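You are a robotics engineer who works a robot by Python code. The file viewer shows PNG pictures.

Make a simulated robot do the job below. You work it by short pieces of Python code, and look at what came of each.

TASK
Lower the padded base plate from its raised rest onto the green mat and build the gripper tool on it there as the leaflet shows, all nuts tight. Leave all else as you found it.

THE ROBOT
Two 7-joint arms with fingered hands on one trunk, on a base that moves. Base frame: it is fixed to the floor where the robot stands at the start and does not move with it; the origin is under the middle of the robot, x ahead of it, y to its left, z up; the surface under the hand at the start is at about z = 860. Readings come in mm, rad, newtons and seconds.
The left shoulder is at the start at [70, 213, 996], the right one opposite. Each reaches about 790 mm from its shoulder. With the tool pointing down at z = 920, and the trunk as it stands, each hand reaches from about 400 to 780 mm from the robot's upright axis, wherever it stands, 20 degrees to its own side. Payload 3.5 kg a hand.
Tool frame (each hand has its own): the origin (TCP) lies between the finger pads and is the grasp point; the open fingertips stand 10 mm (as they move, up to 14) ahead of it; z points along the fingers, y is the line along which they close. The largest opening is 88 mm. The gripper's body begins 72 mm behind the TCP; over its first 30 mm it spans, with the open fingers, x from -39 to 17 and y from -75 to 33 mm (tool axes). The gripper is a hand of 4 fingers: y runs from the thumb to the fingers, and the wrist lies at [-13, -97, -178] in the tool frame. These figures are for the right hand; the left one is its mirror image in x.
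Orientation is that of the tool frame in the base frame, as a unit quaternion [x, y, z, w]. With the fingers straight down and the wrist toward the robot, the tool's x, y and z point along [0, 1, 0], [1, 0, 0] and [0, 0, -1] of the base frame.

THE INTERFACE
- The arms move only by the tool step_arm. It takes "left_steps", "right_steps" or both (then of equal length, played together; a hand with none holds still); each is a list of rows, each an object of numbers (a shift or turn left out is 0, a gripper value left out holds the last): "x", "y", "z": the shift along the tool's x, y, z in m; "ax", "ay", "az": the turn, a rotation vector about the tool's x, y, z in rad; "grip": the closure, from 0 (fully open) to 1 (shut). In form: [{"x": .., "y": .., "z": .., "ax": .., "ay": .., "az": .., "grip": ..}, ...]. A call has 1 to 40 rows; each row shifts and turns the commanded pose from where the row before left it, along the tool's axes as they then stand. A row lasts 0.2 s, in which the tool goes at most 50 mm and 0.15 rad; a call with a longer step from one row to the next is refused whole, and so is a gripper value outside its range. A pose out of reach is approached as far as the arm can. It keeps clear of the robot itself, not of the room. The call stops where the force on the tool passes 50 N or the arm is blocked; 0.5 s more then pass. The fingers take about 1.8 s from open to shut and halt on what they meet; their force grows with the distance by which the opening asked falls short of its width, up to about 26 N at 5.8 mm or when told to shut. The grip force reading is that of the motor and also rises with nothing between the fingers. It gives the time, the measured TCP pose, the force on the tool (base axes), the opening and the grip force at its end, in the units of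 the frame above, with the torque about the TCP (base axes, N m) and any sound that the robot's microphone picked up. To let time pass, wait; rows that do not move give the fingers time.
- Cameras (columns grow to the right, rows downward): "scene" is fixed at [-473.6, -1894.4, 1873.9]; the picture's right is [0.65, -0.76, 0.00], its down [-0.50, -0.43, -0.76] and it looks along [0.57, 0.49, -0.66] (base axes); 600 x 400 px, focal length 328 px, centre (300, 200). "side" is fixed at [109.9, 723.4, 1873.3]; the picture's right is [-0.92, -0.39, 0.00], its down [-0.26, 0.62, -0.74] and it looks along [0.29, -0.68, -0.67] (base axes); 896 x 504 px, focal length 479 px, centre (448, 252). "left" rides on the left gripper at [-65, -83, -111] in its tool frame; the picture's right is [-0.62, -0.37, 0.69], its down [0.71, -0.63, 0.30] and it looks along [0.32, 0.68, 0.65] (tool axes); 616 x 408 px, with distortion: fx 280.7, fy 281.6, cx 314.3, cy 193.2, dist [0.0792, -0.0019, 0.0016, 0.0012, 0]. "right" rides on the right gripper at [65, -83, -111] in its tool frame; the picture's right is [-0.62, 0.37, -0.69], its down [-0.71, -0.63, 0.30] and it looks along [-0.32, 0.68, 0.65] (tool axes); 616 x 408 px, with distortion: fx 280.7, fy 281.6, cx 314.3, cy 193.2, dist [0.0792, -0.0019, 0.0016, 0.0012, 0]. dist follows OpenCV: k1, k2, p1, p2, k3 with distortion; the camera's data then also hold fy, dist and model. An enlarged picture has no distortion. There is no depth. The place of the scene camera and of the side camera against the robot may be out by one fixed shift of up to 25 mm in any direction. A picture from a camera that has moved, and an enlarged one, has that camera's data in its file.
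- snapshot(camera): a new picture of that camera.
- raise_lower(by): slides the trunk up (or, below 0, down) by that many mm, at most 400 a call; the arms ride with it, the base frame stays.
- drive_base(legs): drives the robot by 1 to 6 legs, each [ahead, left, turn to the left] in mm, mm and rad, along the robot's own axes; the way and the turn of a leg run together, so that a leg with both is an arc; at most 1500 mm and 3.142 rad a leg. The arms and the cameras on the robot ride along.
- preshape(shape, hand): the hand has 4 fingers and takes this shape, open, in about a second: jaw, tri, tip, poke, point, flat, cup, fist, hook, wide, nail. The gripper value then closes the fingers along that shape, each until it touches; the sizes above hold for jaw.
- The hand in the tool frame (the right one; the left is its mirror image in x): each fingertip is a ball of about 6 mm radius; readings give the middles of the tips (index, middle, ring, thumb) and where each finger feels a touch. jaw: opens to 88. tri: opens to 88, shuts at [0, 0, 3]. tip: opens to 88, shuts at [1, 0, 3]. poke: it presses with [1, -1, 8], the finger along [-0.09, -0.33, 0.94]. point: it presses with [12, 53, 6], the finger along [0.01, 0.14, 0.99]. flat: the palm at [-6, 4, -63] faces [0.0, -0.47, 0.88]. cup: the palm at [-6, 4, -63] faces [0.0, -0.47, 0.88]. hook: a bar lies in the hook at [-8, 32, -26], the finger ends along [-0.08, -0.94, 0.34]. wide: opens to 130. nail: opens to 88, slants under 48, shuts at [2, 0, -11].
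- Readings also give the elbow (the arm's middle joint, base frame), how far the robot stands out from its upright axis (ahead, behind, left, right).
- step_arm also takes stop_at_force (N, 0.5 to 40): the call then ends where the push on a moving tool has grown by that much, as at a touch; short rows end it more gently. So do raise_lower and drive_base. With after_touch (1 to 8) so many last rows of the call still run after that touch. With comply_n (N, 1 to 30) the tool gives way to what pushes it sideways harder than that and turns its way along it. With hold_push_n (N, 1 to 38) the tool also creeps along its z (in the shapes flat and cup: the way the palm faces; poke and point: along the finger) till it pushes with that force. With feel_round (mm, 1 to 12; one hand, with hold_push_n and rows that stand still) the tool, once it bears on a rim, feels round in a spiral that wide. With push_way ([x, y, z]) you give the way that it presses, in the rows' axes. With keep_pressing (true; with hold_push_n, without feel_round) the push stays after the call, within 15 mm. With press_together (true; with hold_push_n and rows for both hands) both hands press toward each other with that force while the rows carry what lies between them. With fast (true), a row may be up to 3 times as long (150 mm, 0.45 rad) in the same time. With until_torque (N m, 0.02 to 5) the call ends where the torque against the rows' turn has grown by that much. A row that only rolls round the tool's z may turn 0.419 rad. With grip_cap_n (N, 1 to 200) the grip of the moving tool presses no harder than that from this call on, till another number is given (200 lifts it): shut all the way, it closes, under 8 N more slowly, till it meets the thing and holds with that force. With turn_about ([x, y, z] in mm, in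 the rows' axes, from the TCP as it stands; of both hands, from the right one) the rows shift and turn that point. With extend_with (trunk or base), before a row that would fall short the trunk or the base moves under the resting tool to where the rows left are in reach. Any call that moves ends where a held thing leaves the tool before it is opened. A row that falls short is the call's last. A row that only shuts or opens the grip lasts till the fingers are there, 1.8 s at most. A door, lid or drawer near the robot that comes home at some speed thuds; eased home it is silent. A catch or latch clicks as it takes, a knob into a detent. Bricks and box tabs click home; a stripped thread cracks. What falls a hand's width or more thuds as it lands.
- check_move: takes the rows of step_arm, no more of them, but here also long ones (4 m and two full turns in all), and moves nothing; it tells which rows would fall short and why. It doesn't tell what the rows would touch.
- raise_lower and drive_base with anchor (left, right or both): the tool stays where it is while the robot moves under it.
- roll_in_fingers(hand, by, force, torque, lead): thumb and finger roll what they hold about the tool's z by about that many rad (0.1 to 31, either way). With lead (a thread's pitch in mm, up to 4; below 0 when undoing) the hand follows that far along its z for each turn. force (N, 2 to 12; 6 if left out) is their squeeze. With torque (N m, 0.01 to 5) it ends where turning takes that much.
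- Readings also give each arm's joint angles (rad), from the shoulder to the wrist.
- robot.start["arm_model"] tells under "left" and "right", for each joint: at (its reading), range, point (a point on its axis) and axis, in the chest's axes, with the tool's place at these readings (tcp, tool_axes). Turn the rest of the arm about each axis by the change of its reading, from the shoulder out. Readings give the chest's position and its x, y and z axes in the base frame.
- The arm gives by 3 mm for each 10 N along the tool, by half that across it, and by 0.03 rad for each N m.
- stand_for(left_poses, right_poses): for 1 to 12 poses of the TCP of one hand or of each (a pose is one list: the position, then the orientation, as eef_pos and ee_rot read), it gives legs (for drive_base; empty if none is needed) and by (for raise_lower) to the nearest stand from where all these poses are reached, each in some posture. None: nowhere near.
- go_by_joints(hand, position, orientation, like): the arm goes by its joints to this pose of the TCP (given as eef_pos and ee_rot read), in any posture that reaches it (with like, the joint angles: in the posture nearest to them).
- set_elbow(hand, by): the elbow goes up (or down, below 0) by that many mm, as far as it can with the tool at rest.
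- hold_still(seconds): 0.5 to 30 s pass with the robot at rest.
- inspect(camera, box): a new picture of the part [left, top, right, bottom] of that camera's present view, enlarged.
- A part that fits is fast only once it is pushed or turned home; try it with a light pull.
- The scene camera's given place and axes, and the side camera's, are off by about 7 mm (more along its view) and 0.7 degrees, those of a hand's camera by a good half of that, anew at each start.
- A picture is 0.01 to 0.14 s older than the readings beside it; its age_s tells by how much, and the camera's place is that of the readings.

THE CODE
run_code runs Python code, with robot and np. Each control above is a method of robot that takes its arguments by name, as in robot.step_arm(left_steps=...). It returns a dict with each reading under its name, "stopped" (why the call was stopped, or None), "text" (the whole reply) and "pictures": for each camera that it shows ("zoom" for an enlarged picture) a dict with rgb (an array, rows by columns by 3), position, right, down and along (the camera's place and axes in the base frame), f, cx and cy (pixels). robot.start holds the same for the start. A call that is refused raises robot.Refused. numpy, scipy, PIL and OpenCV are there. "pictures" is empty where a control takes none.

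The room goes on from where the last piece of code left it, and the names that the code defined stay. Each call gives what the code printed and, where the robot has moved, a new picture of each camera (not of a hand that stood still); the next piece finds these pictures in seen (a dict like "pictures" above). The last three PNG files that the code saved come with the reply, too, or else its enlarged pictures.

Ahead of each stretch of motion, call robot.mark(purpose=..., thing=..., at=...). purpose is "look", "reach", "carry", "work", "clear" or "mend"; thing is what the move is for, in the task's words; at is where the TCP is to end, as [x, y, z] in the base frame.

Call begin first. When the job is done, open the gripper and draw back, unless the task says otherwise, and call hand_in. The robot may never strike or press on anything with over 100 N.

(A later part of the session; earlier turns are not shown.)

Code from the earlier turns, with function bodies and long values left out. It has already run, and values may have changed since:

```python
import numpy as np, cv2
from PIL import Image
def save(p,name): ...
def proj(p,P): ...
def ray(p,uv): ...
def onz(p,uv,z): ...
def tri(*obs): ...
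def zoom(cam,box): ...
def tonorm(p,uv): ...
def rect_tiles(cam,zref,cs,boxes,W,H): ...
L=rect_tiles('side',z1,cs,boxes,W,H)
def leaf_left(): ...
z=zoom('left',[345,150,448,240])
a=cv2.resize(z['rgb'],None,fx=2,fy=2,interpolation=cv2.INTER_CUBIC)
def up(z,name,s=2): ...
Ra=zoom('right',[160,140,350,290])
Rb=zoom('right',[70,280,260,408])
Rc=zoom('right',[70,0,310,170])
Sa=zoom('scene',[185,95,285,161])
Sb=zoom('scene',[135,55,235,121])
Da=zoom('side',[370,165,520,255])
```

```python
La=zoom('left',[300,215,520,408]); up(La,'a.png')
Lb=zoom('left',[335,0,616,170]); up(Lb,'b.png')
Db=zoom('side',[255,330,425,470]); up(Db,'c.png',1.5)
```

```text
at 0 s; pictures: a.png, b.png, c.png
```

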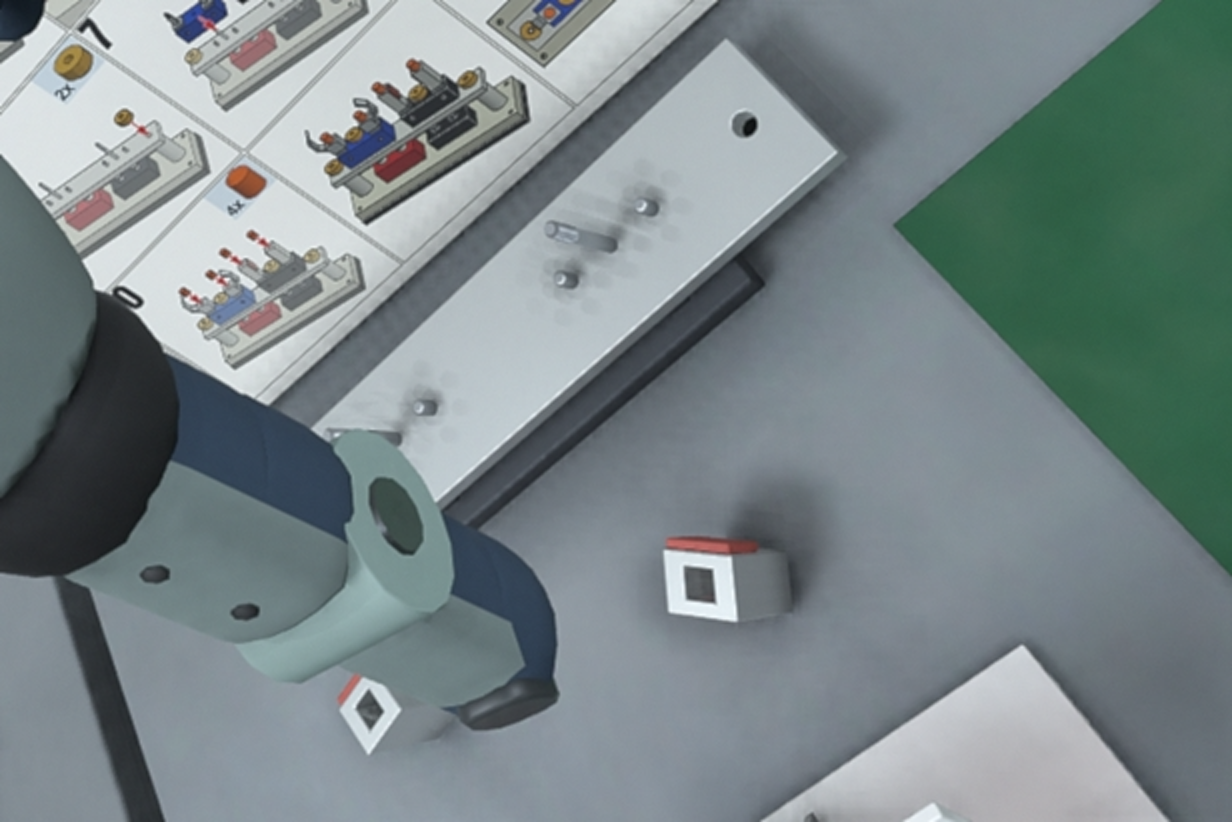

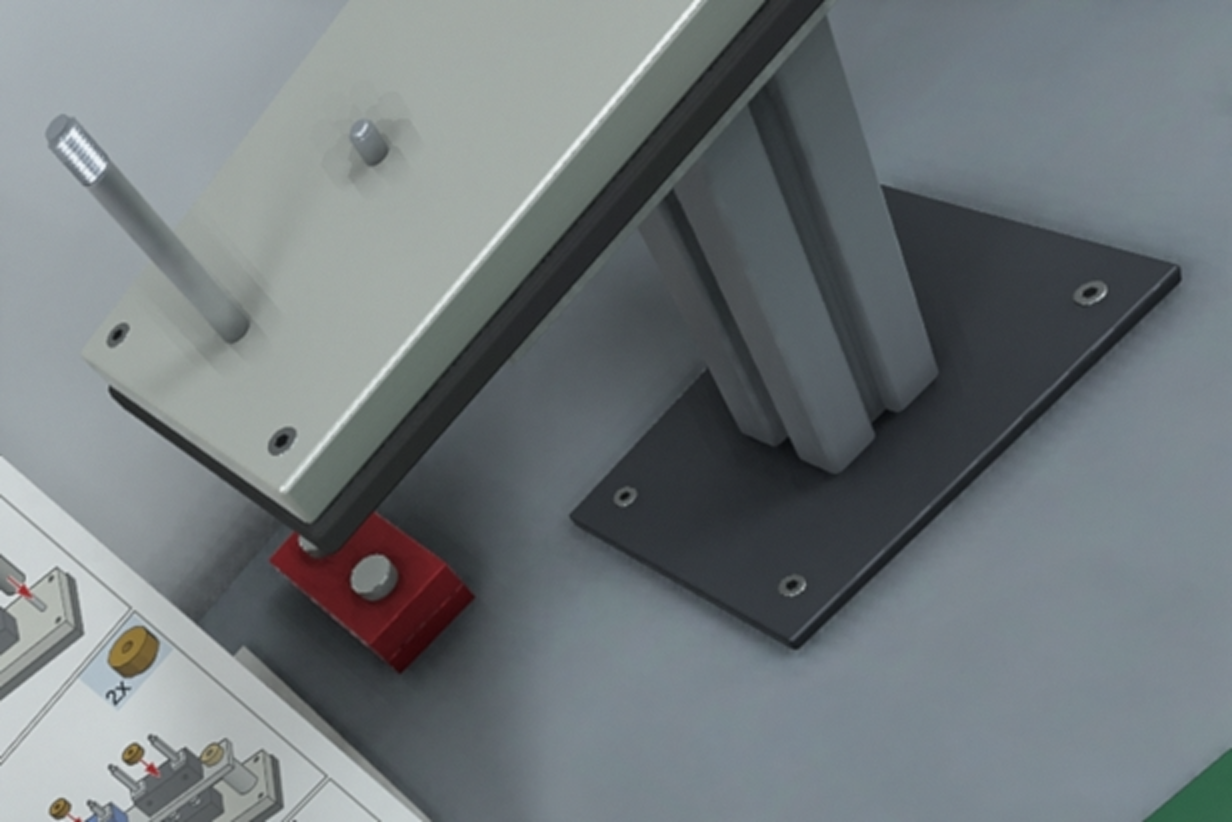

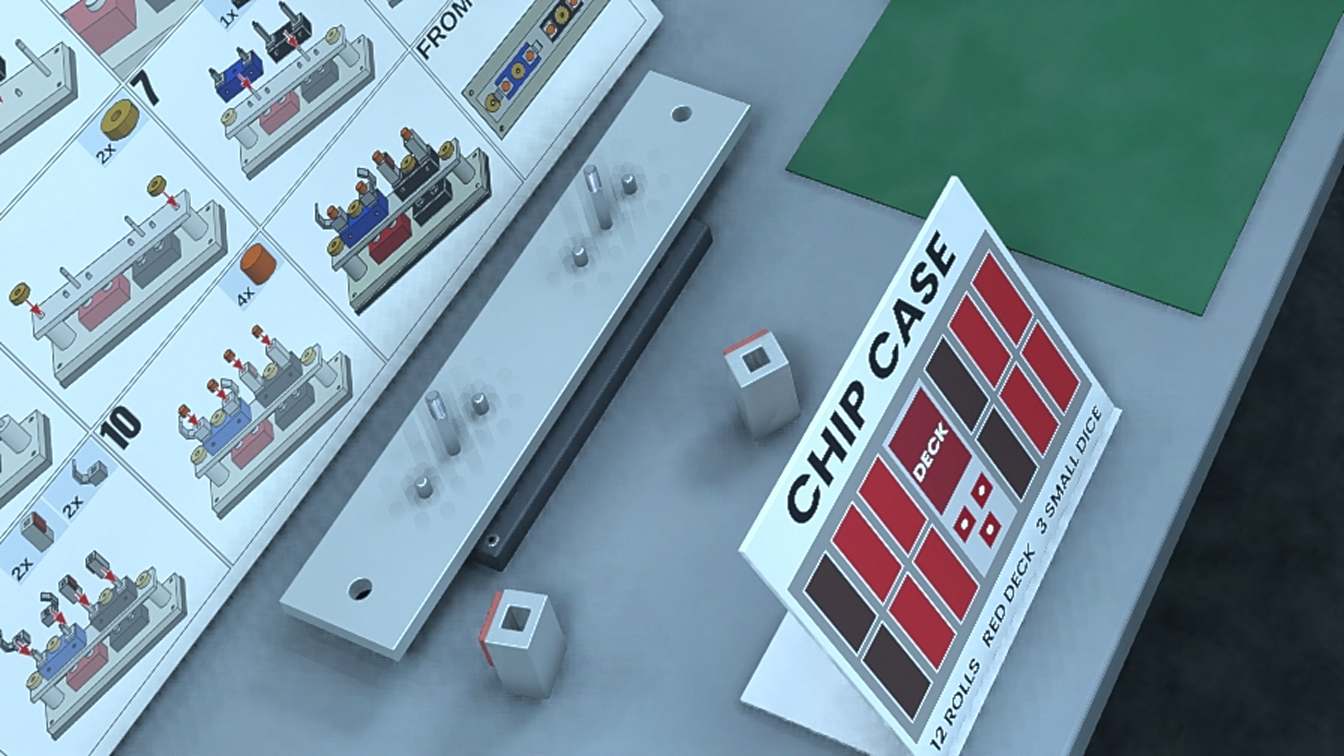

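```python
Dc=zoom('side',[280,165,420,310]); up(Dc,'a.png',1.5)
Dd=zoom('side',[330,200,540,400]); up(Dd,'b.png',1.5)
Rd=zoom('right',[0,0,360,408]); up(Rd,'c.png',2)
```

```text
at 0 s; pictures: a.png, b.png, c.png
```

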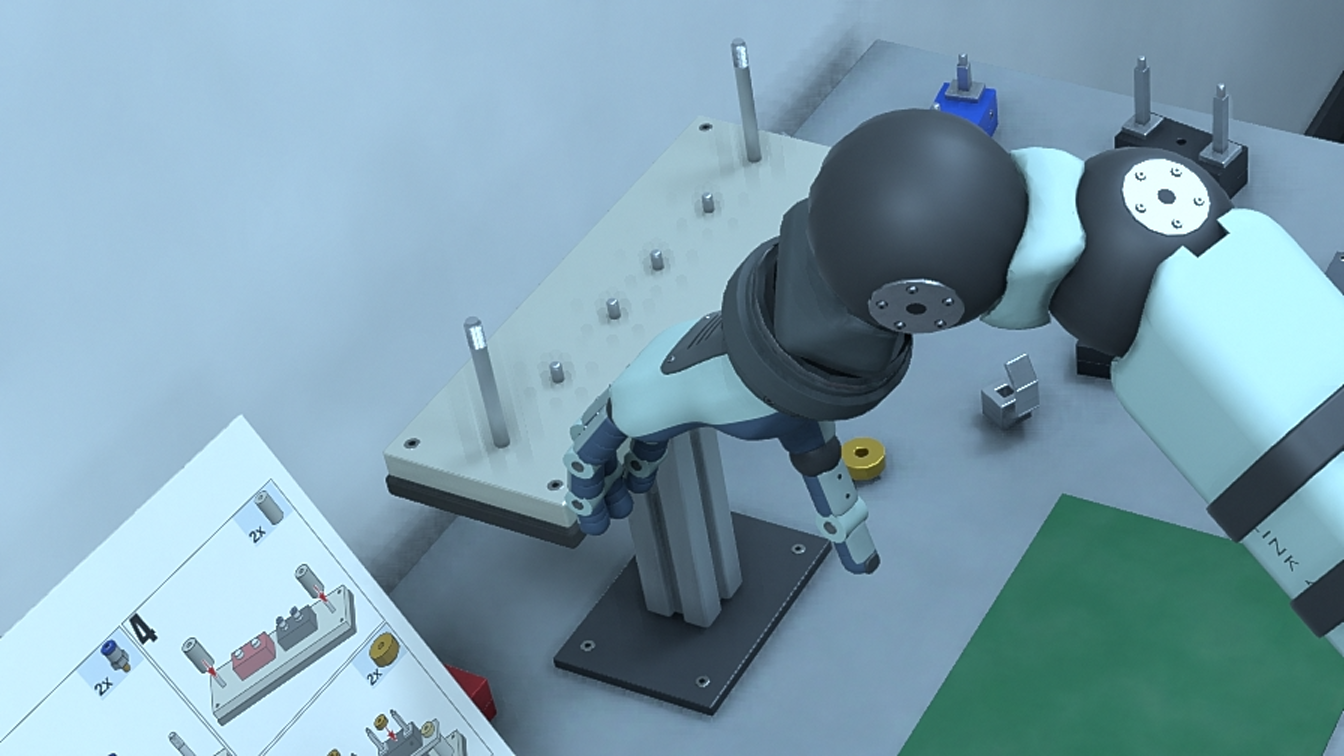

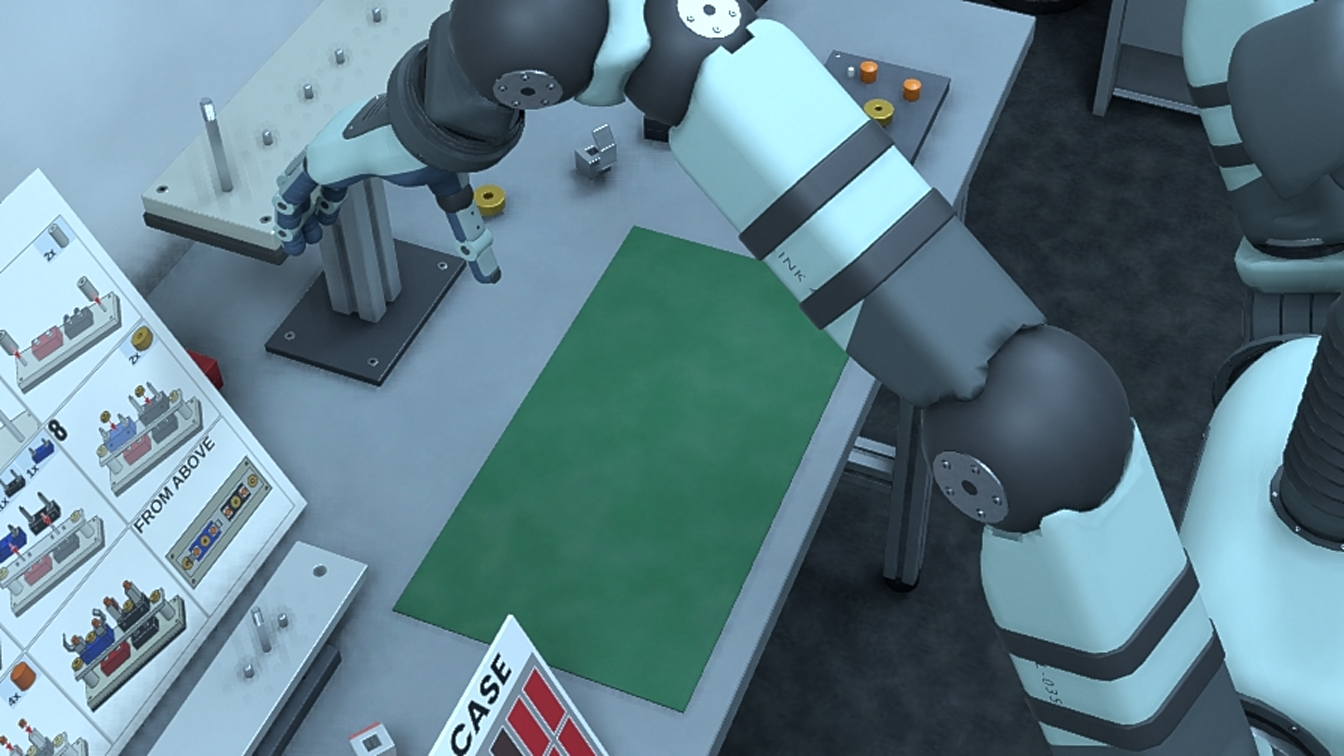

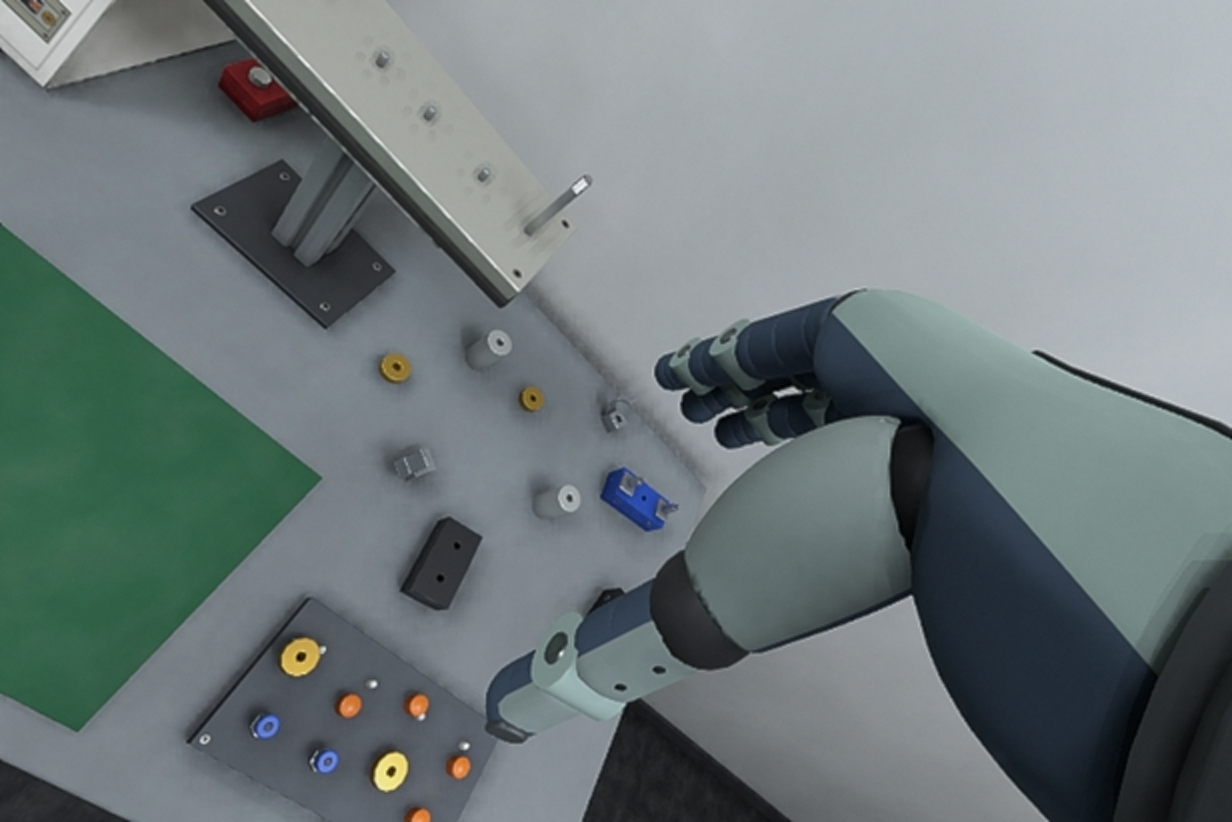

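```python
from scipy.spatial.transform import Rotation as Rot
from scipy.optimize import least_squares
OBS=[]
def normuv(p,uv):
    o,d=ray(p,uv); return np.array([d@p['right'],d@p['down']])/(d@p['along'])
def camR(p):
    M=np.array([p['right'],p['down'],p['along']]).T
    U,_,Vt=np.linalg.svd(M); return U@Vt
def add(cam,p,s,sig=1.5,**pts):
    for n,uv in pts.items():
        OBS.append(dict(cam=cam,o=np.array(p['position']),R=camR(p),xy=normuv(p,np.array(uv)/s),n=n,sig=sig/s/p['f']))
add('right',Rc,2,f_FL=(190,502),f_BL=(343,421),f_FR=(439,730),f_BR=(562,635),p_FR=(895,652),p_BR=(1009,534),postR=(1063,428),d2=(580,131),d3=(693,260),d4=(823,408),redk1=(285,183))
add('left',Lb,2,f_FL=(792,584),f_BL=(624,496),f_FR=(1090,292),p_FL=(282,440),p_BL=(117,334),postL=(60,127),d1=(362,129),redk1=(371,577))
add('scene',Sa,2,f_FL=(236,156),f_FR=(362,212),f_BR=(461,168),m_BR=(319,362),n1=(460,246),n2=(740,258),s1=(630,160),s2=(729,302),bh1=(500,384),bh2=(459,411),
    blh=(981,335),blt1=(929,261),blt2=(1027,291),kh=(812,471),kt1=(855,349),kt2=(748,387),n3=(221,448),n4=(316,545),ft1=(159,480),ft2=(224,513),c1=(275,491),c2=(379,503),c3=(432,561),c4=(348,591),ts1=(100,515),ts2=(522,571),h1=(468,318),h2=(966,261))
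add('scene',Sb,2,f_FL=(838,636),f_FR=(962,692),f_BR=(1062,648),p_FL=(662,215),p_BL=(778,176),p_FR=(995,342),p_BR=(1111,297),postL=(711,65),postR=(1011,170),d1=(792,207),d2=(854,231),d3=(905,249),d4=(969,273),m_BL=(470,627),m_FL=(143,759),thR=(515,546),thL=(274,436),tsR=(433,449),tsL=(317,396),g1=(255,535),g2=(174,460),lf_R=(668,594),lf_T=(793,68))
add('side',Dc,1.5,f_FL=(702,681),f_BL=(587,645),f_FR=(798,548),p_BL=(411,442),p_FL=(555,485),p_BR=(705,127),postL=(472,321),postR=(738,42),d1=(556,365),d2=(613,302),d3=(656,253),d4=(708,196),m_BR=(1062,494),n1=(861,452),lf_T=(241,415))
add('side',Db,1.5,m_BL=(786,169),m_FL=(1202,316),thR=(681,113),thL=(360,588),tsR=(590,169),tsL=(433,395),g1=(756,357),g2=(515,618))
add('side',Da,1.5,n1=(179,728),blt2=(343,89),kh=(694,228),kt1=(630,92),kt2=(758,137),n4=(1046,535),c3=(1025,440),c4=(1121,480),ts2=(955,415),h1=(409,631))
add('left',La,2,m_BL=(894,226),thR=(744,124),tsR=(551,229),g1=(700,584),g2=(370,711))
add('right',Ra,2,m_BR=(76,520),n1=(272,227),n2=(632,309),s1=(544,162),s2=(729,573),bh1=(431,699),bh2=(387,784),blh=(924,573),blt1=(924,522),blt2=(1016,595),h2=(859,363))
add('right',Rb,2,bh2=(900,47),n3=(458,297),n4=(743,662),ft1=(353,519),ft2=(543,630),c1=(612,453),c2=(829,450),c3=(963,648),ts1=(153,558))
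add('right',Rd,2,lf_R=(45,89))
CAMS=['scene','side','left','right']
CAL={c:np.zeros(6) for c in CAMS}
ZPRI={'m_BL':(861,3),'m_BR':(861,3),'m_FL':(861,3)}
PT={}
def corr(cam,o,R,c=None):
    c=CAL[cam] if c is None else c
    return o+R@c[:3], R@Rot.from_rotvec(c[3:]).as_matrix()
def bundle(extra=None,verbose=True):
    names=sorted({o['n'] for o in OBS if sum(1 for q in OBS if q['n']==o['n'])>1})
    obs=[o for o in OBS if o['n'] in names]
    X0=[]
    for n in names:
        A=np.zeros((3,3));b=np.zeros(3)
        for o in obs:
            if o['n']==n:
                oo,R=corr(o['cam'],o['o'],o['R']); d=R@np.r_[o['xy'],1]; d/=np.linalg.norm(d)
                M=np.eye(3)-np.outer(d,d);A+=M;b+=M@oo
        X0.append(np.linalg.solve(A+1e-9*np.eye(3),b))
    idx=np.array([names.index(o['n']) for o in obs]); ci=np.array([CAMS.index(o['cam']) for o in obs])
    O=np.array([o['o'] for o in obs]);RR=np.array([o['R'] for o in obs]);XY=np.array([o['xy'] for o in obs]);SG=np.array([o['sig'] for o in obs])
    def res(x):
        C=x[:24].reshape(4,6);X=x[24:].reshape(-1,3)
        Rc_=Rot.from_rotvec(C[:,3:]).as_matrix()
        q=np.einsum('nji,nj->ni',RR,X[idx]-O)-C[ci,:3]
        q=np.einsum('nji,nj->ni',Rc_[ci],q)
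        r=((q[:,:2]/q[:,2:]-XY)/SG[:,None]).ravel()
        pr=[C[:2,:3].ravel()/18,C[:2,3:].ravel()/0.01,C[2:,:3].ravel()/3,C[2:,3:].ravel()/0.005]
        z=[(X[names.index(n),2]-v)/s for n,(v,s) in ZPRI.items() if n in names]
        e=extra(dict(zip(names,X))) if extra else []
        return np.concatenate([r]+pr+[z,e])
    x0=np.r_[np.concatenate([CAL[c] for c in CAMS]),np.ravel(X0)]
    s=least_squares(res,x0,x_scale=np.r_[np.tile([1,1,1,.002,.002,.002],4),np.ones(3*len(names))],loss='soft_l1',f_scale=2)
    for i,c in enumerate(CAMS): CAL[c]=s.x[6*i:6*i+6]
    PT.update(dict(zip(names,s.x[24:].reshape(-1,3))))
    r=s.fun[:2*len(obs)].reshape(-1,2)
    if verbose:
        print('rms',np.sqrt((r**2).mean()))
        for o,rr in zip(obs,r):
            if np.abs(rr).max()>2.5: print('  big',o['cam'],o['n'],rr.round(1))
        for c in CAMS: print(c,CAL[c][:3].round(1),np.degrees(CAL[c][3:]).round(2))
    return names
def ex0(X):
    e=[]
    for g in (['f_FL','f_BL','f_FR','f_BR'],['p_FL','p_BL','p_FR','p_BR'],['m_BL','m_BR','m_FL'],['n1','n2'],['s1','s2'],['thL','thR'],['g1','g2']):
        z=np.array([X[n][2] for n in g]); e+=list((z-z.mean())/0.3)
    return e
names=bundle(ex0)
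for n in names: print(n,PT[n].round(1))
```

```text
rms 0.3128874530757404
scene [7.  0.9 1.6] [-0.03  0.41 -0.08]
side [  0.5 -10.7   2.5] [-0.23 -0.17  0.04]
left [0.6 1.1 5.8] [-0.01  0.32 -0.15]
right [ 1.3  1.9 -2.4] [-0.07 -0.13 -0.08]
bh1 [ 626.  -372.7  884.7]
bh2 [ 594.7 -378.   884.1]
blh [ 818.8 -528.8  890.4]
blt1 [ 814.1 -497.2  922.6]
blt2 [ 823.8 -559.   922.8]
c1 [ 479.6 -377.8  887.3]
c2 [ 506. -425.  887.]
c3 [ 487.9 -487.4  887.3]
c4 [ 444.8 -479.3  887.2]
d1 [ 752.8   -9.3 1098.4]
d2 [ 754.4  -61.  1098.3]
d3 [ 755.6 -103.  1098.3]
d4 [ 756.8 -155.3 1098.3]
f_BL [789.8 -25.8 869.6]
f_BR [ 792.1 -136.2  869.7]
f_FL [717.4 -27.8 869.6]
f_FR [ 720.  -138.   869.7]
ft1 [ 443.1 -336.6  893.8]
ft2 [ 444.6 -386.7  894.1]
g1 [535.8 264.6 905. ]
g2 [562.7 398.4 904.9]
h1 [ 666.1 -296.9  880. ]
h2 [ 886.5 -448.8  880.2]
kh [ 663.7 -565.8  890.2]
kt1 [ 694.5 -571.2  946.7]
kt2 [ 633.  -561.1  947.1]
lf_R [693.2 103.  863.6]
lf_T [ 842.7  102.1 1126.1]
m_BL [593.3 154.5 861.6]
m_BR [ 604.  -246.5  861.5]
m_FL [383.4 148.6 861.4]
n1 [ 723.2 -219.9  874.6]
n2 [ 815.2 -345.4  874.6]
n3 [ 487.3 -324.8  888.3]
n4 [ 460.2 -435.4  888. ]
p_BL [ 791.    57.2 1089.7]
p_BR [ 797.8 -219.4 1089.7]
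p_FL [ 712.4   55.2 1089.7]
p_FR [ 719.5 -221.8 1089.7]
postL [ 751.8   39.6 1163.2]
postR [ 758.1 -204.8 1162.6]
redk1 [831.4  50.2 893.8]
s1 [ 807.2 -270.4  910.8]
s2 [ 731.5 -433.9  910.8]
thL [631.9 408.6 893.7]
thR [638.4 163.9 893.6]
ts1 [ 421.4 -312.9  874.9]
ts2 [ 524.3 -508.6  873.9]
tsL [633.6 343.9 935.6]
tsR [637.1 227.9 934.7]
at 0 s; pictures: none, as the robot has not moved
```

```python
import time, json
AM=robot.start['arm_model']
print(AM)
def cp(cam,p):
    q=dict(p); o,R=corr(cam,np.array(p['position']),camR(p)); q['position']=o; q['right'],q['down'],q['along']=R.T; return q
def Z(cam,p,s,z,*uvs):
    q=cp(cam,p); return np.array([onz(q,np.array(uv)/s,z) for uv in uvs]).round(1)
def T(*obs):
    return tri(*[(cp(c,p),np.array(uv)/s) for c,p,s,uv in obs])
print('plate top corners',Z('scene',Sb,2,1089.5,(637,219),(775,169),(997,356),(1139,298)))
print('plate top corners',Z('left',Lb,2,1089.5,(82,354),(283,492)),Z('right',Rc,2,1089.5,(900,693),(1040,544)))
print('plate bottom FR',T(('scene',Sb,2,(999,380)),('right',Rc,2,(876,714))))
print('pad bottom FR',T(('scene',Sb,2,(1001,406)),('right',Rc,2,(856,735))))
print('pad bottom FL',T(('scene',Sb,2,(641,266)),('left',Lb,2,(325,556)),('side',Dc,1.5,(575,548))))
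print('red',Z('left',Lb,2,887,(270,561),(370,640),(443,567)),Z('right',Rc,2,887,(201,160),(284,252)))
print('red bottom',Z('left',Lb,2,861,(401,672),(474,596)),Z('right',Rc,2,861,(185,206),(270,292)))
print('black',Z('right',Ra,2,884.4,(411,623),(499,677)),Z('right',Rb,2,884.4,(925,145),(803,85)),Z('scene',Sa,2,884.4,(404,419),(495,360),(556,378),(466,438)))
print('topplate',Z('side',Db,1.5,893.6,(650,71),(750,104),(400,650),(282,602)))
print('chip case',Z('side',Db,1.5,862,(741,700),(1121,410)),Z('left',La,2,862,(1023,645)),T(('side',Db,1.5,(954,177)),('left',La,2,(935,803))))
```

```text
{'left': {'at': [2.79148, -0.07627, 0.29252, 0.79919, 0.77144, -1.27566, -0.52552], 'range': [[-1.15192, 2.96706], [-0.40143, 2.56563], [-2.56563, 2.56563], [0.03491, 2.51327], [-1.46608, 1.46608], [-2.00713, 2.00713], [-3.00197, 3.00197]], 'point': [[67.2, 146.0, 0.3], [67.2, 213.4, 0.2], [97.3, 206.7, 83.2], [193.2, 182.8, 266.9], [376.5, 129.7, 383.1], [436.9, 164.4, 402.7], [470.2, 164.3, 358.9]], 'axis': [[0.0, -1.0, 0.0006], [-0.9403, 0.0002, 0.3404], [-0.3395, 0.0757, -0.9376], [0.2959, 0.9547, -0.0301], [-0.3793, 0.1464, 0.9136], [0.399, -0.865, 0.3042], [-0.6058, 0.0004, 0.7956]], 'slides': [False, False, False, False, False, False, False], 'tcp': [534.6, 151.7, 225.3], 'tool_axes': [[0.0001, 1.0, -0.0004], [1.0, -0.0001, 0.005], [0.005, -0.0004, -1.0]]}, 'right': {'at': [2.74959, 0.1583, -0.03316, 0.40038, -0.39602, -1.70501, 0.23928], 'range': [[-1.15192, 2.96706], [-0.40143, 2.56563], [-2.56563, 2.56563], [0.03491, 2.51327], [-1.46608, 1.46608], [-2.00713, 2.00713], [-3.00197, 3.00197]], 'point': [[67.2, -144.8, 0.4], [67.2, -212.3, 0.5], [100.4, -226.2, 81.4], [204.5, -259.7, 259.0], [340.3, -295.5, 432.8], [389.8, -278.5, 482.7], [423.1, -278.5, 438.9]], 'axis': [[0.0, -1.0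, 0.0006], [0.9252, -0.0002, -0.3794], [0.3747, -0.1572, 0.9137], [0.0904, 0.987, 0.1327], [0.7037, 0.031, -0.7098], [0.1885, -0.9714, 0.1444], [0.6056, -0.0008, -0.7957]], 'slides': [False, False, False, False, False, False, False], 'tcp': [487.6, -266.0, 305.3], 'tool_axes': [[0.0001, 1.0, -0.0009], [1.0, -0.0001, 0.0048], [0.0048, -0.0009, -1.0]]}}
plate top corners [[ 700.7   61.2 1089.5]
 [ 797.1   68.7 1089.5]
 [ 708.4 -237.1 1089.5]
 [ 807.1 -230.9 1089.5]]
plate top corners [[ 798.5   66.6 1089.5]
 [ 700.8   64.1 1089.5]] [[ 709.7 -231.5 1089.5]
 [ 807.2 -229.1 1089.5]]
plate bottom FR (array([ 710.4, -232.3, 1074.9]), [np.float64(0.4), np.float64(0.4)])
pad bottom FR (array([ 708.6, -233.5, 1062.5]), [np.float64(0.1), np.float64(0.1)])
pad bottom FL (array([ 700.2,   66.7, 1063.3]), [np.float64(0.6), np.float64(1.2), np.float64(0.9)])
red [[884.9  68.8 887. ]
 [815.6  68.  887. ]
 [814.2  31.2 887. ]] [[814.8  70.  887. ]
 [813.1  30.6 887. ]]
red bottom [[813.6  68.8 861. ]
 [813.8  29.9 861. ]] [[813.7  69.5 861. ]
 [814.2  30.4 861. ]]
black [[ 642.  -350.3  884.4]
 [ 648.6 -388.9  884.4]] [[ 578.6 -400.7  884.4]
 [ 570.9 -361.9  884.4]] [[ 570.2 -364.1  884.4]
 [ 640.7 -350.5  884.4]
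 [ 648.9 -389.   884.4]
 [ 578.4 -402.9  884.4]]
topplate [[664.6 149.6 893.6]
 [611.8 147.5 893.6]
 [602.  423.  893.6]
 [656.8 425.3 893.6]]
chip case [[481.  377.4 862. ]
 [396.4 204.8 862. ]] [[485.5 208.2 862. ]] (array([464.4, 207. , 999.2]), [np.float64(0.4), np.float64(0.4)])
at 0 s; pictures: none, as the robot has not moved
```

```python
Se=zoom('scene',[30,80,310,290]); up(Se,'a.png',2)
De=zoom('side',[400,250,760,504]); up(De,'b.png',1.5)
print('table corners', T(('right',Ra,2,(1088,546)),('side',Da,1.5,(205,65))), Z('side',Dd,1.5,860,(1036,16),(720,740)),Z('side',Db,1.5,860,(1075,750),(1330,235)))
print('back edge',Z('right',Ra,2,860,(610,35),(900,350)),Z('left',Lb,2,860,(270,545),(205,615)))
print('platform?',Z('right',Rc,2,1062,(201,63),(705,587)),Z('right',Rc,2,1055,(201,63),(705,587)),T(('right',Rc,2,(201,66)),('scene',Sb,2,(700,305))))
print('leaflet back',Z('scene',Sb,2,862,(865,515),(832,462)),Z('left',Lb,2,862,(243,647)))
```

```text
table corners (array([ 937.1, -634.6,  861.3]), [np.float64(0.7), np.float64(0.7)]) [[ 379.3 -652.5  860. ]
 [ 354.6  157.1  860. ]] [[351.2 342.5 860. ]
 [346.5  87.1 860. ]]
back edge [[ 928.4 -259.3  860. ]
 [ 932.1 -474.5  860. ]] [[917.8  62.4 860. ]
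 [919.1 104.  860. ]]
platform? [[ 7.009e+02  5.000e-01  1.062e+03]
 [ 7.051e+02 -1.722e+02  1.062e+03]] [[ 706.8    4.6 1055. ]
 [ 711.  -171.6 1055. ]] (array([ 6.9440e+02, -7.0000e-01,  1.0627e+03]), [np.float64(4.2), np.float64(4.2)])
leaflet back [[839.6 109.2 862. ]
 [874.8 188.4 862. ]] [[885.9 103.  862. ]]
at 0 s; pictures: a.png, b.png
```

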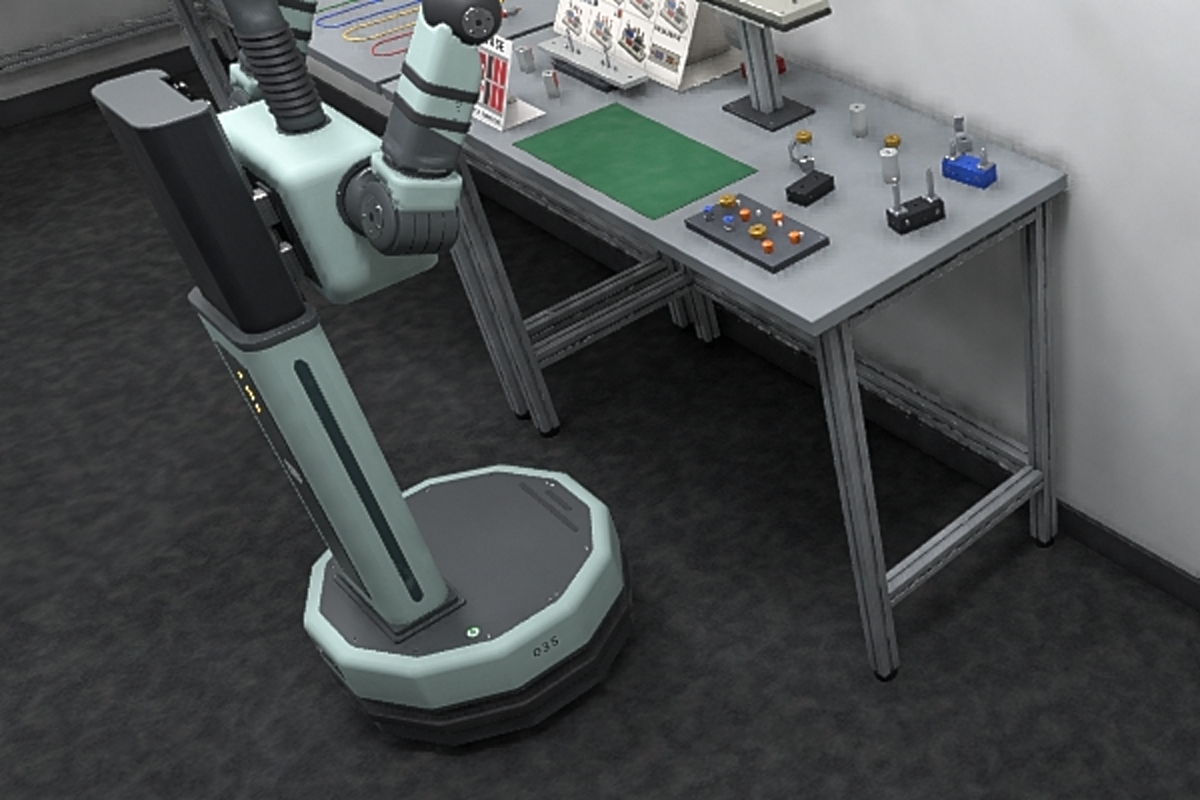

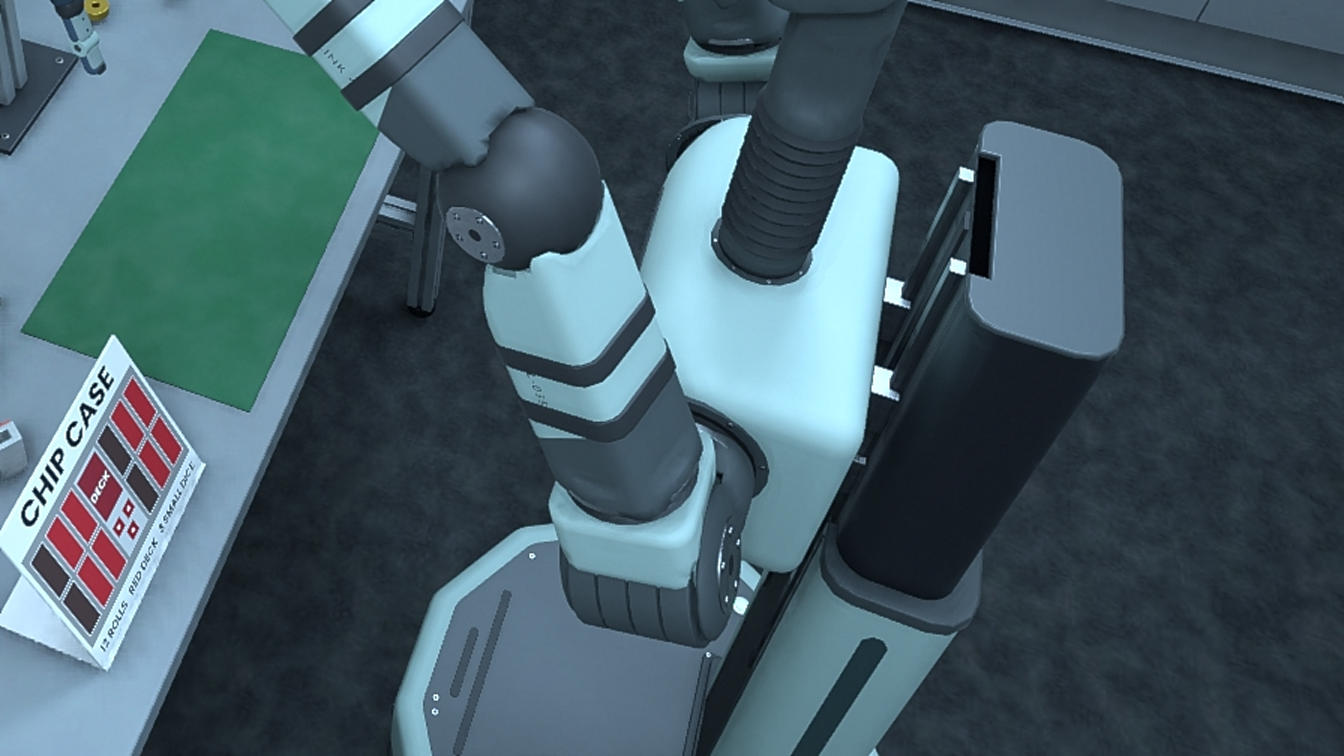

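```python
def ony(p,uv,y):
    o,d=ray(p,uv); return o+d*(y-o[1])/d[1]
q=cp('scene',Se)
print('chest corners',[ony(q,np.array(uv)/2,-115).round() for uv in [(437,265),(335,305),(275,175)]])
print('legs',Z('scene',Se,2,0,(884,675),(549,432),(1045,543)))
def rotm(ax,a):
    K=np.array([[0,-ax[2],ax[1]],[ax[2],0,-ax[0]],[-ax[1],ax[0],0]])
    return np.eye(3)+np.sin(a)*K+(1-np.cos(a))*K@K
KM={}
for h in ('left','right'):
    m=AM[h]; ax=np.array(m['axis']); ax/=np.linalg.norm(ax,axis=1)[:,None]
    U,_,Vt=np.linalg.svd(np.array(m['tool_axes']).T)
    KM[h]=dict(at=np.array(m['at']),rng=np.array(m['range']),pt=np.array(m['point']),ax=ax,tcp=np.array(m['tcp']),R=U@Vt)
def fk(h,q):
    m=KM[h]; R=np.eye(3); t=np.zeros(3); P=[];A=[]
    for i in range(7):
        p=R@m['pt'][i]+t; a=R@m['ax'][i]; P.append(p);A.append(a)
        Ri=rotm(a,q[i]-m['at'][i]); R=Ri@R; t=Ri@(t-p)+p
    return R@m['tcp']+t,R@m['R'],np.array(P),np.array(A)
def Rdown(psi,pitch=0,roll=0):
    # psi: heading of tool y (deg); pitch>0 fingers lean toward tool +y; roll>0 fingers lean toward tool +x
    R0=np.array([[0,1,0],[1,0,0],[0,0,-1.]])
    return Rot.from_euler('z',psi,degrees=True).as_matrix()@R0@Rot.from_euler('x',-pitch,degrees=True).as_matrix()@Rot.from_euler('y',roll,degrees=True).as_matrix()
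def ik(h,p,R,q0=None,stand=(0,0,0,995),it=60,margin=0.03):
    bx,by,th,cz=stand; Rb_=rotm([0,0,1],th); o=np.array([bx,by,cz])+Rb_@np.array([7.,0,-1])
    p=Rb_.T@(np.array(p)-o); R=Rb_.T@R
    m=KM[h]; q=(m['at'] if q0 is None else np.array(q0)).copy()
    lo,hi=m['rng'][:,0]+margin,m['rng'][:,1]-margin
    for k in range(it):
        t,Rt,P,A=fk(h,q)
        e=np.r_[(p-t)/300,Rot.from_matrix(R@Rt.T).as_rotvec()]
        if np.linalg.norm(e)<1e-3: break
        J=np.vstack([np.cross(A,t-P).T/300,A.T])
        free=np.ones(7,bool)
        for _ in range(3):
            Jf=J*free; dq=Jf.T@np.linalg.solve(Jf@Jf.T+2e-3*np.eye(6),e)
            bad=((q<=lo+1e-6)&(dq<0))|((q>=hi-1e-6)&(dq>0))
            if not bad.any(): break
            free&=~bad
        s=np.abs(dq).max(); q=np.clip(q+dq*min(1,0.3/s),lo,hi)
    t,Rt,P,A=fk(h,q)
    err=np.linalg.norm(np.r_[(p-t),300*Rot.from_matrix(R@Rt.T).as_rotvec()])
    return q,err,P@Rb_.T+o
def reach(h,p,R,stand,n=4):
    rs=np.random.RandomState(0); best=None
    seeds=[KM[h]['at'],np.array([1.6,1.0,-1.2 if h=='right' else 1.2,1.2,0,-1,0]),np.array([1.6,1.0,1.2 if h=='right' else -1.2,1.2,0,-1,0]),np.array([0.8,0.4,0,1.4,0,-0.5,0])]
    for s in seeds[:n]:
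        r=ik(h,p,R,s,stand)
        if r[1]<1: return r
        if best is None or r[1]<best[1]: best=r
    return best
for cz in (995,1100,1200,1270):
    for x in (350,400,450,500,600,700,750):
        print(cz,x,''.join('#' if reach('right',(x,-200,900),Rdown(ps),(0,0,0,cz))[1]<1 else '.' for ps in range(-180,180,15)))
```

```text
chest corners [array([ 109., -115.,  858.]), array([ -42., -115.,  863.]), array([ -40., -115., 1068.])]
legs [[ 432.4 -612.1    0. ]
 [ 408.2  515.2    0. ]
 [ 895.1 -604.2   -0. ]]
995 350 #########.......########
995 400 ########################
995 450 ########################
995 500 ####.###################
995 600 ....#..#############....
995 700 ........########........
995 750 ...........###..........
1100 350 ########........########
1100 400 ##########....##########
1100 450 ########################
1100 500 ########################
1100 600 ...##.###############...
1100 700 ........########........
1100 750 ..........####..........
1200 350 ##########.....#########
1200 400 ########################
1200 450 ########################
1200 500 ########################
1200 600 ....################....
1200 700 ........########........
1200 750 ...........##...........
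1270 350 ########################
1270 400 ########################
1270 450 ########################
1270 500 ########################
1270 600 .....##############.....
1270 700 .........######.........
1270 750 ........................
at 0 s; pictures: none, as the robot has not moved
```

```python
Df=zoom('side',[425,40,575,160]); 
Sf=zoom('scene',[125,5,225,71])
def tool(r,h): return np.array(r[h+'_eef_pos']),Rot.from_quat(r[h+'_ee_rot']).as_matrix()
def draw(cam,p,s,pts,name,rad=None):
    q=cp(cam,p); im=cv2.resize(p['rgb'],None,fx=s,fy=s,interpolation=cv2.INTER_CUBIC).copy()
    for i,P in enumerate(pts):
        uv=proj(q,P)*s; d=(np.array(P)-q['position'])@q['along']
        if d<=0: continue
        cv2.circle(im,(int(round(uv[0])),int(round(uv[1]))),2,(255,0,0),-1)
        if rad is not None and rad[i]>0: cv2.circle(im,(int(round(uv[0])),int(round(uv[1]))),int(rad[i]*q['f']*s/d),(255,255,0),1)
    Image.fromarray(im).save(name)
p,R=tool(robot.start,'right')
tp=[(65,-83,-111),(-12.5,-97.8,-177.4),(-12.5,-64.5,-133.6),(-12.5,-48,-112),(-10,-20,-85),(-8,15,-72),(0,0,0)]+robot.start['right_fingertips']
rad=[20,42,40,42,30,25,0,6,6,6,6]
P=[p+R@np.array(t) for t in tp]
t_,R_,PP,A=fk('right',robot.start['right_joint angles'])
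off=p-t_
P+=[PP[4]+off,PP[3]+off]; rad+=[42,50]
draw('side',Df,1.5,P,'a.png',rad); draw('scene',Sf,2,P,'b.png',rad)
```

```text
at 0 s; pictures: a.png, b.png
```

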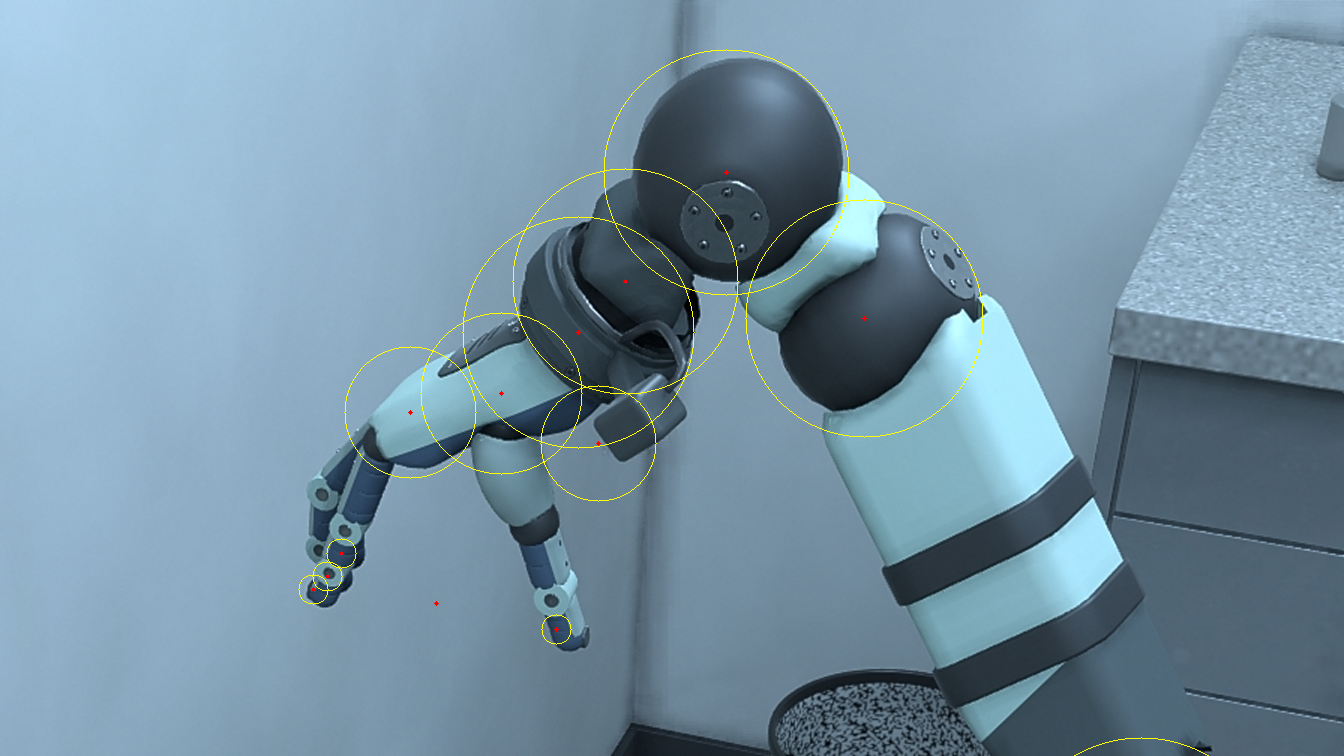

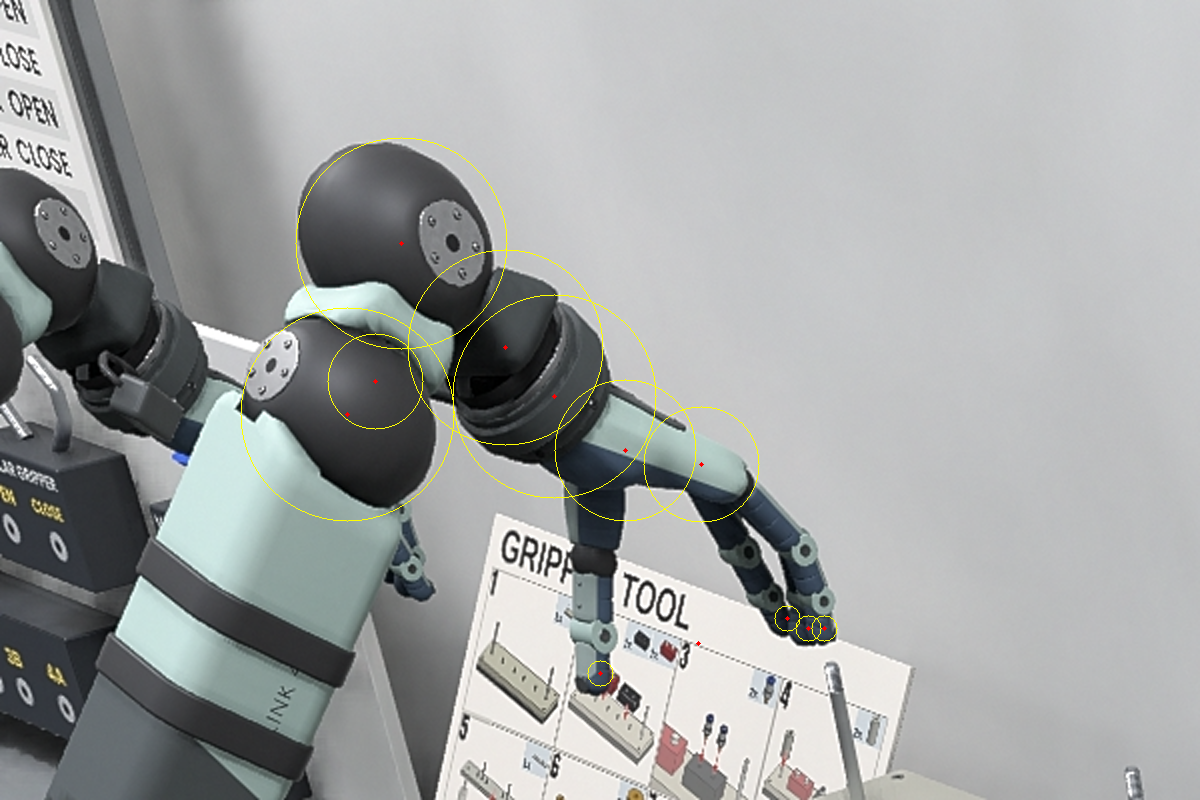

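```python
def pose(p,R): return [float(x) for x in p]+[float(x) for x in Rot.from_matrix(R).as_quat()]
def sf(L=None,Rr=None):
    kw={}
    if L: kw['left_poses']=[pose(p,Rdown(a)) for p,a in L]
    if Rr: kw['right_poses']=[pose(p,Rdown(a)) for p,a in Rr]
    r=robot.stand_for(**kw); print(r['text'])
sf([((752,40,1150),0),((538,37,925),0),((850,50,877),0)],[((758,-205,1150),0),((538,-207,925),0)])
sf([((752,40,1150),0),((538,37,925),0),((850,50,877),0),((538,-38,900),-90),((635,286,890),0),((538,-85,950),0)],[((758,-205,1150),0),((538,-207,925),0),((538,37,960),0),((538,-60,1040),0),((819,-529,877),9),((886,-449,872),0),((664,-566,877),80),((443,-337,885),0),((445,-480,885),0)])
```

```text
legs: [[150.0, -75.0, 0.0]]
by: 200.0
legs: None
by: None
at 0 s; pictures: scene, side
```

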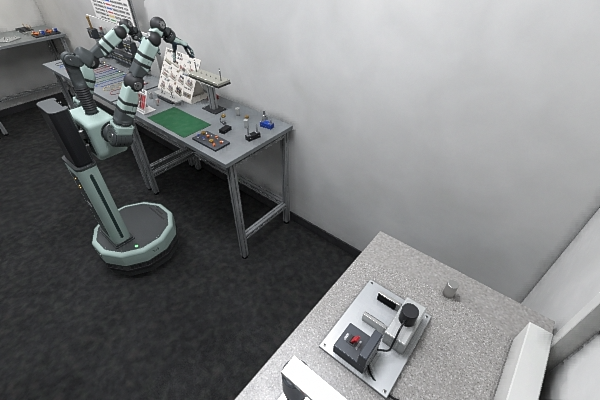

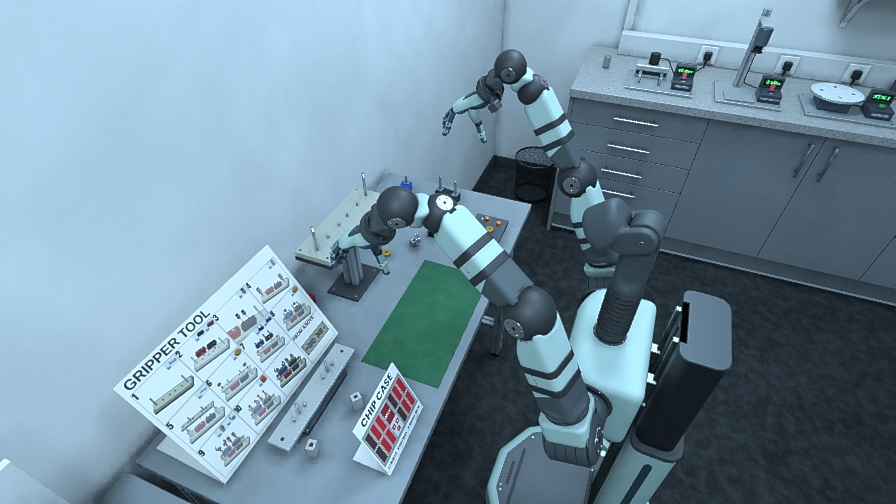

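```python
def rows_to(p0,R0,wps):
    rows=[]
    for p,R in wps:
        d=R0.T@(np.array(p,float)-p0)/1000; a=Rot.from_matrix(R0.T@R).as_rotvec()
        rows.append(dict(x=float(d[0]),y=float(d[1]),z=float(d[2]),ax=float(a[0]),ay=float(a[1]),az=float(a[2])))
        p0,R0=np.array(p,float),R
    return rows
p0,R0=tool(robot.start,'right')
for tgt in [(400,-120,925),(400,50,925),(400,120,925),(440,120,925),(300,-250,885),(400,0,1040),(400,-350,885)]:
    r=robot.check_move(right_steps=rows_to(p0,R0,[((tgt[0],tgt[1],tgt[2]+80),Rdown(0)),(tgt,Rdown(0))]))
    print(tgt,r['text'])
```

```text
(400, -120, 925) every row is in reach
right fingertips at the last pose, as now bent (base frame): [[448.0, -115.0, 921.0], [449.0, -129.0, 920.0], [449.0, -143.0, 923.0], [349.0, -120.0, 922.0]]
(400, 50, 925) every row is in reach
right fingertips at the last pose, as now bent (base frame): [[448.0, 55.0, 921.0], [449.0, 41.0, 920.0], [449.0, 27.0, 923.0], [349.0, 50.0, 922.0]]
(400, 120, 925) right hand would fall short: row 1 (row 1: the arm would meet the other arm; short by 12.0 mm and 0.0 rad; the last pose is in reach with the trunk moved by -50.0 mm; with extend_with the robot looks for a place from which the rows are in reach)
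right fingertips at the last pose, as now bent (base frame): [[448.0, 125.0, 921.0], [449.0, 111.0, 920.0], [449.0, 97.0, 923.0], [349.0, 120.0, 922.0]]
(440, 120, 925) every row is in reach
right fingertips at the last pose, as now bent (base frame): [[488.0, 125.0, 921.0], [489.0, 111.0, 920.0], [489.0, 97.0, 923.0], [389.0, 120.0, 922.0]]
(300, -250, 885) right hand would fall short: row 1, 2 (row 1: the arm would meet the robot's body; short by 240.0 mm and 0.0 rad; the last pose is in reach with the trunk moved by -150.0 mm; with extend_with the robot looks for a place from which the rows are in reach)
right fingertips at the last pose, as now bent (base frame): [[347.0, -245.0, 881.0], [348.0, -259.0, 880.0], [348.0, -273.0, 883.0], [248.0, -250.0, 882.0]]
(400, 0, 1040) every row is in reach
right fingertips at the last pose, as now bent (base frame): [[448.0, 5.0, 1036.0], [449.0, -9.0, 1035.0], [449.0, -23.0, 1038.0], [349.0, 0.0, 1037.0]]
(400, -350, 885) every row is in reach
right fingertips at the last pose, as now bent (base frame): [[447.0, -345.0, 881.0], [448.0, -359.0, 880.0], [448.0, -373.0, 883.0], [348.0, -350.0, 882.0]]
at 0 s; pictures: scene, side
```

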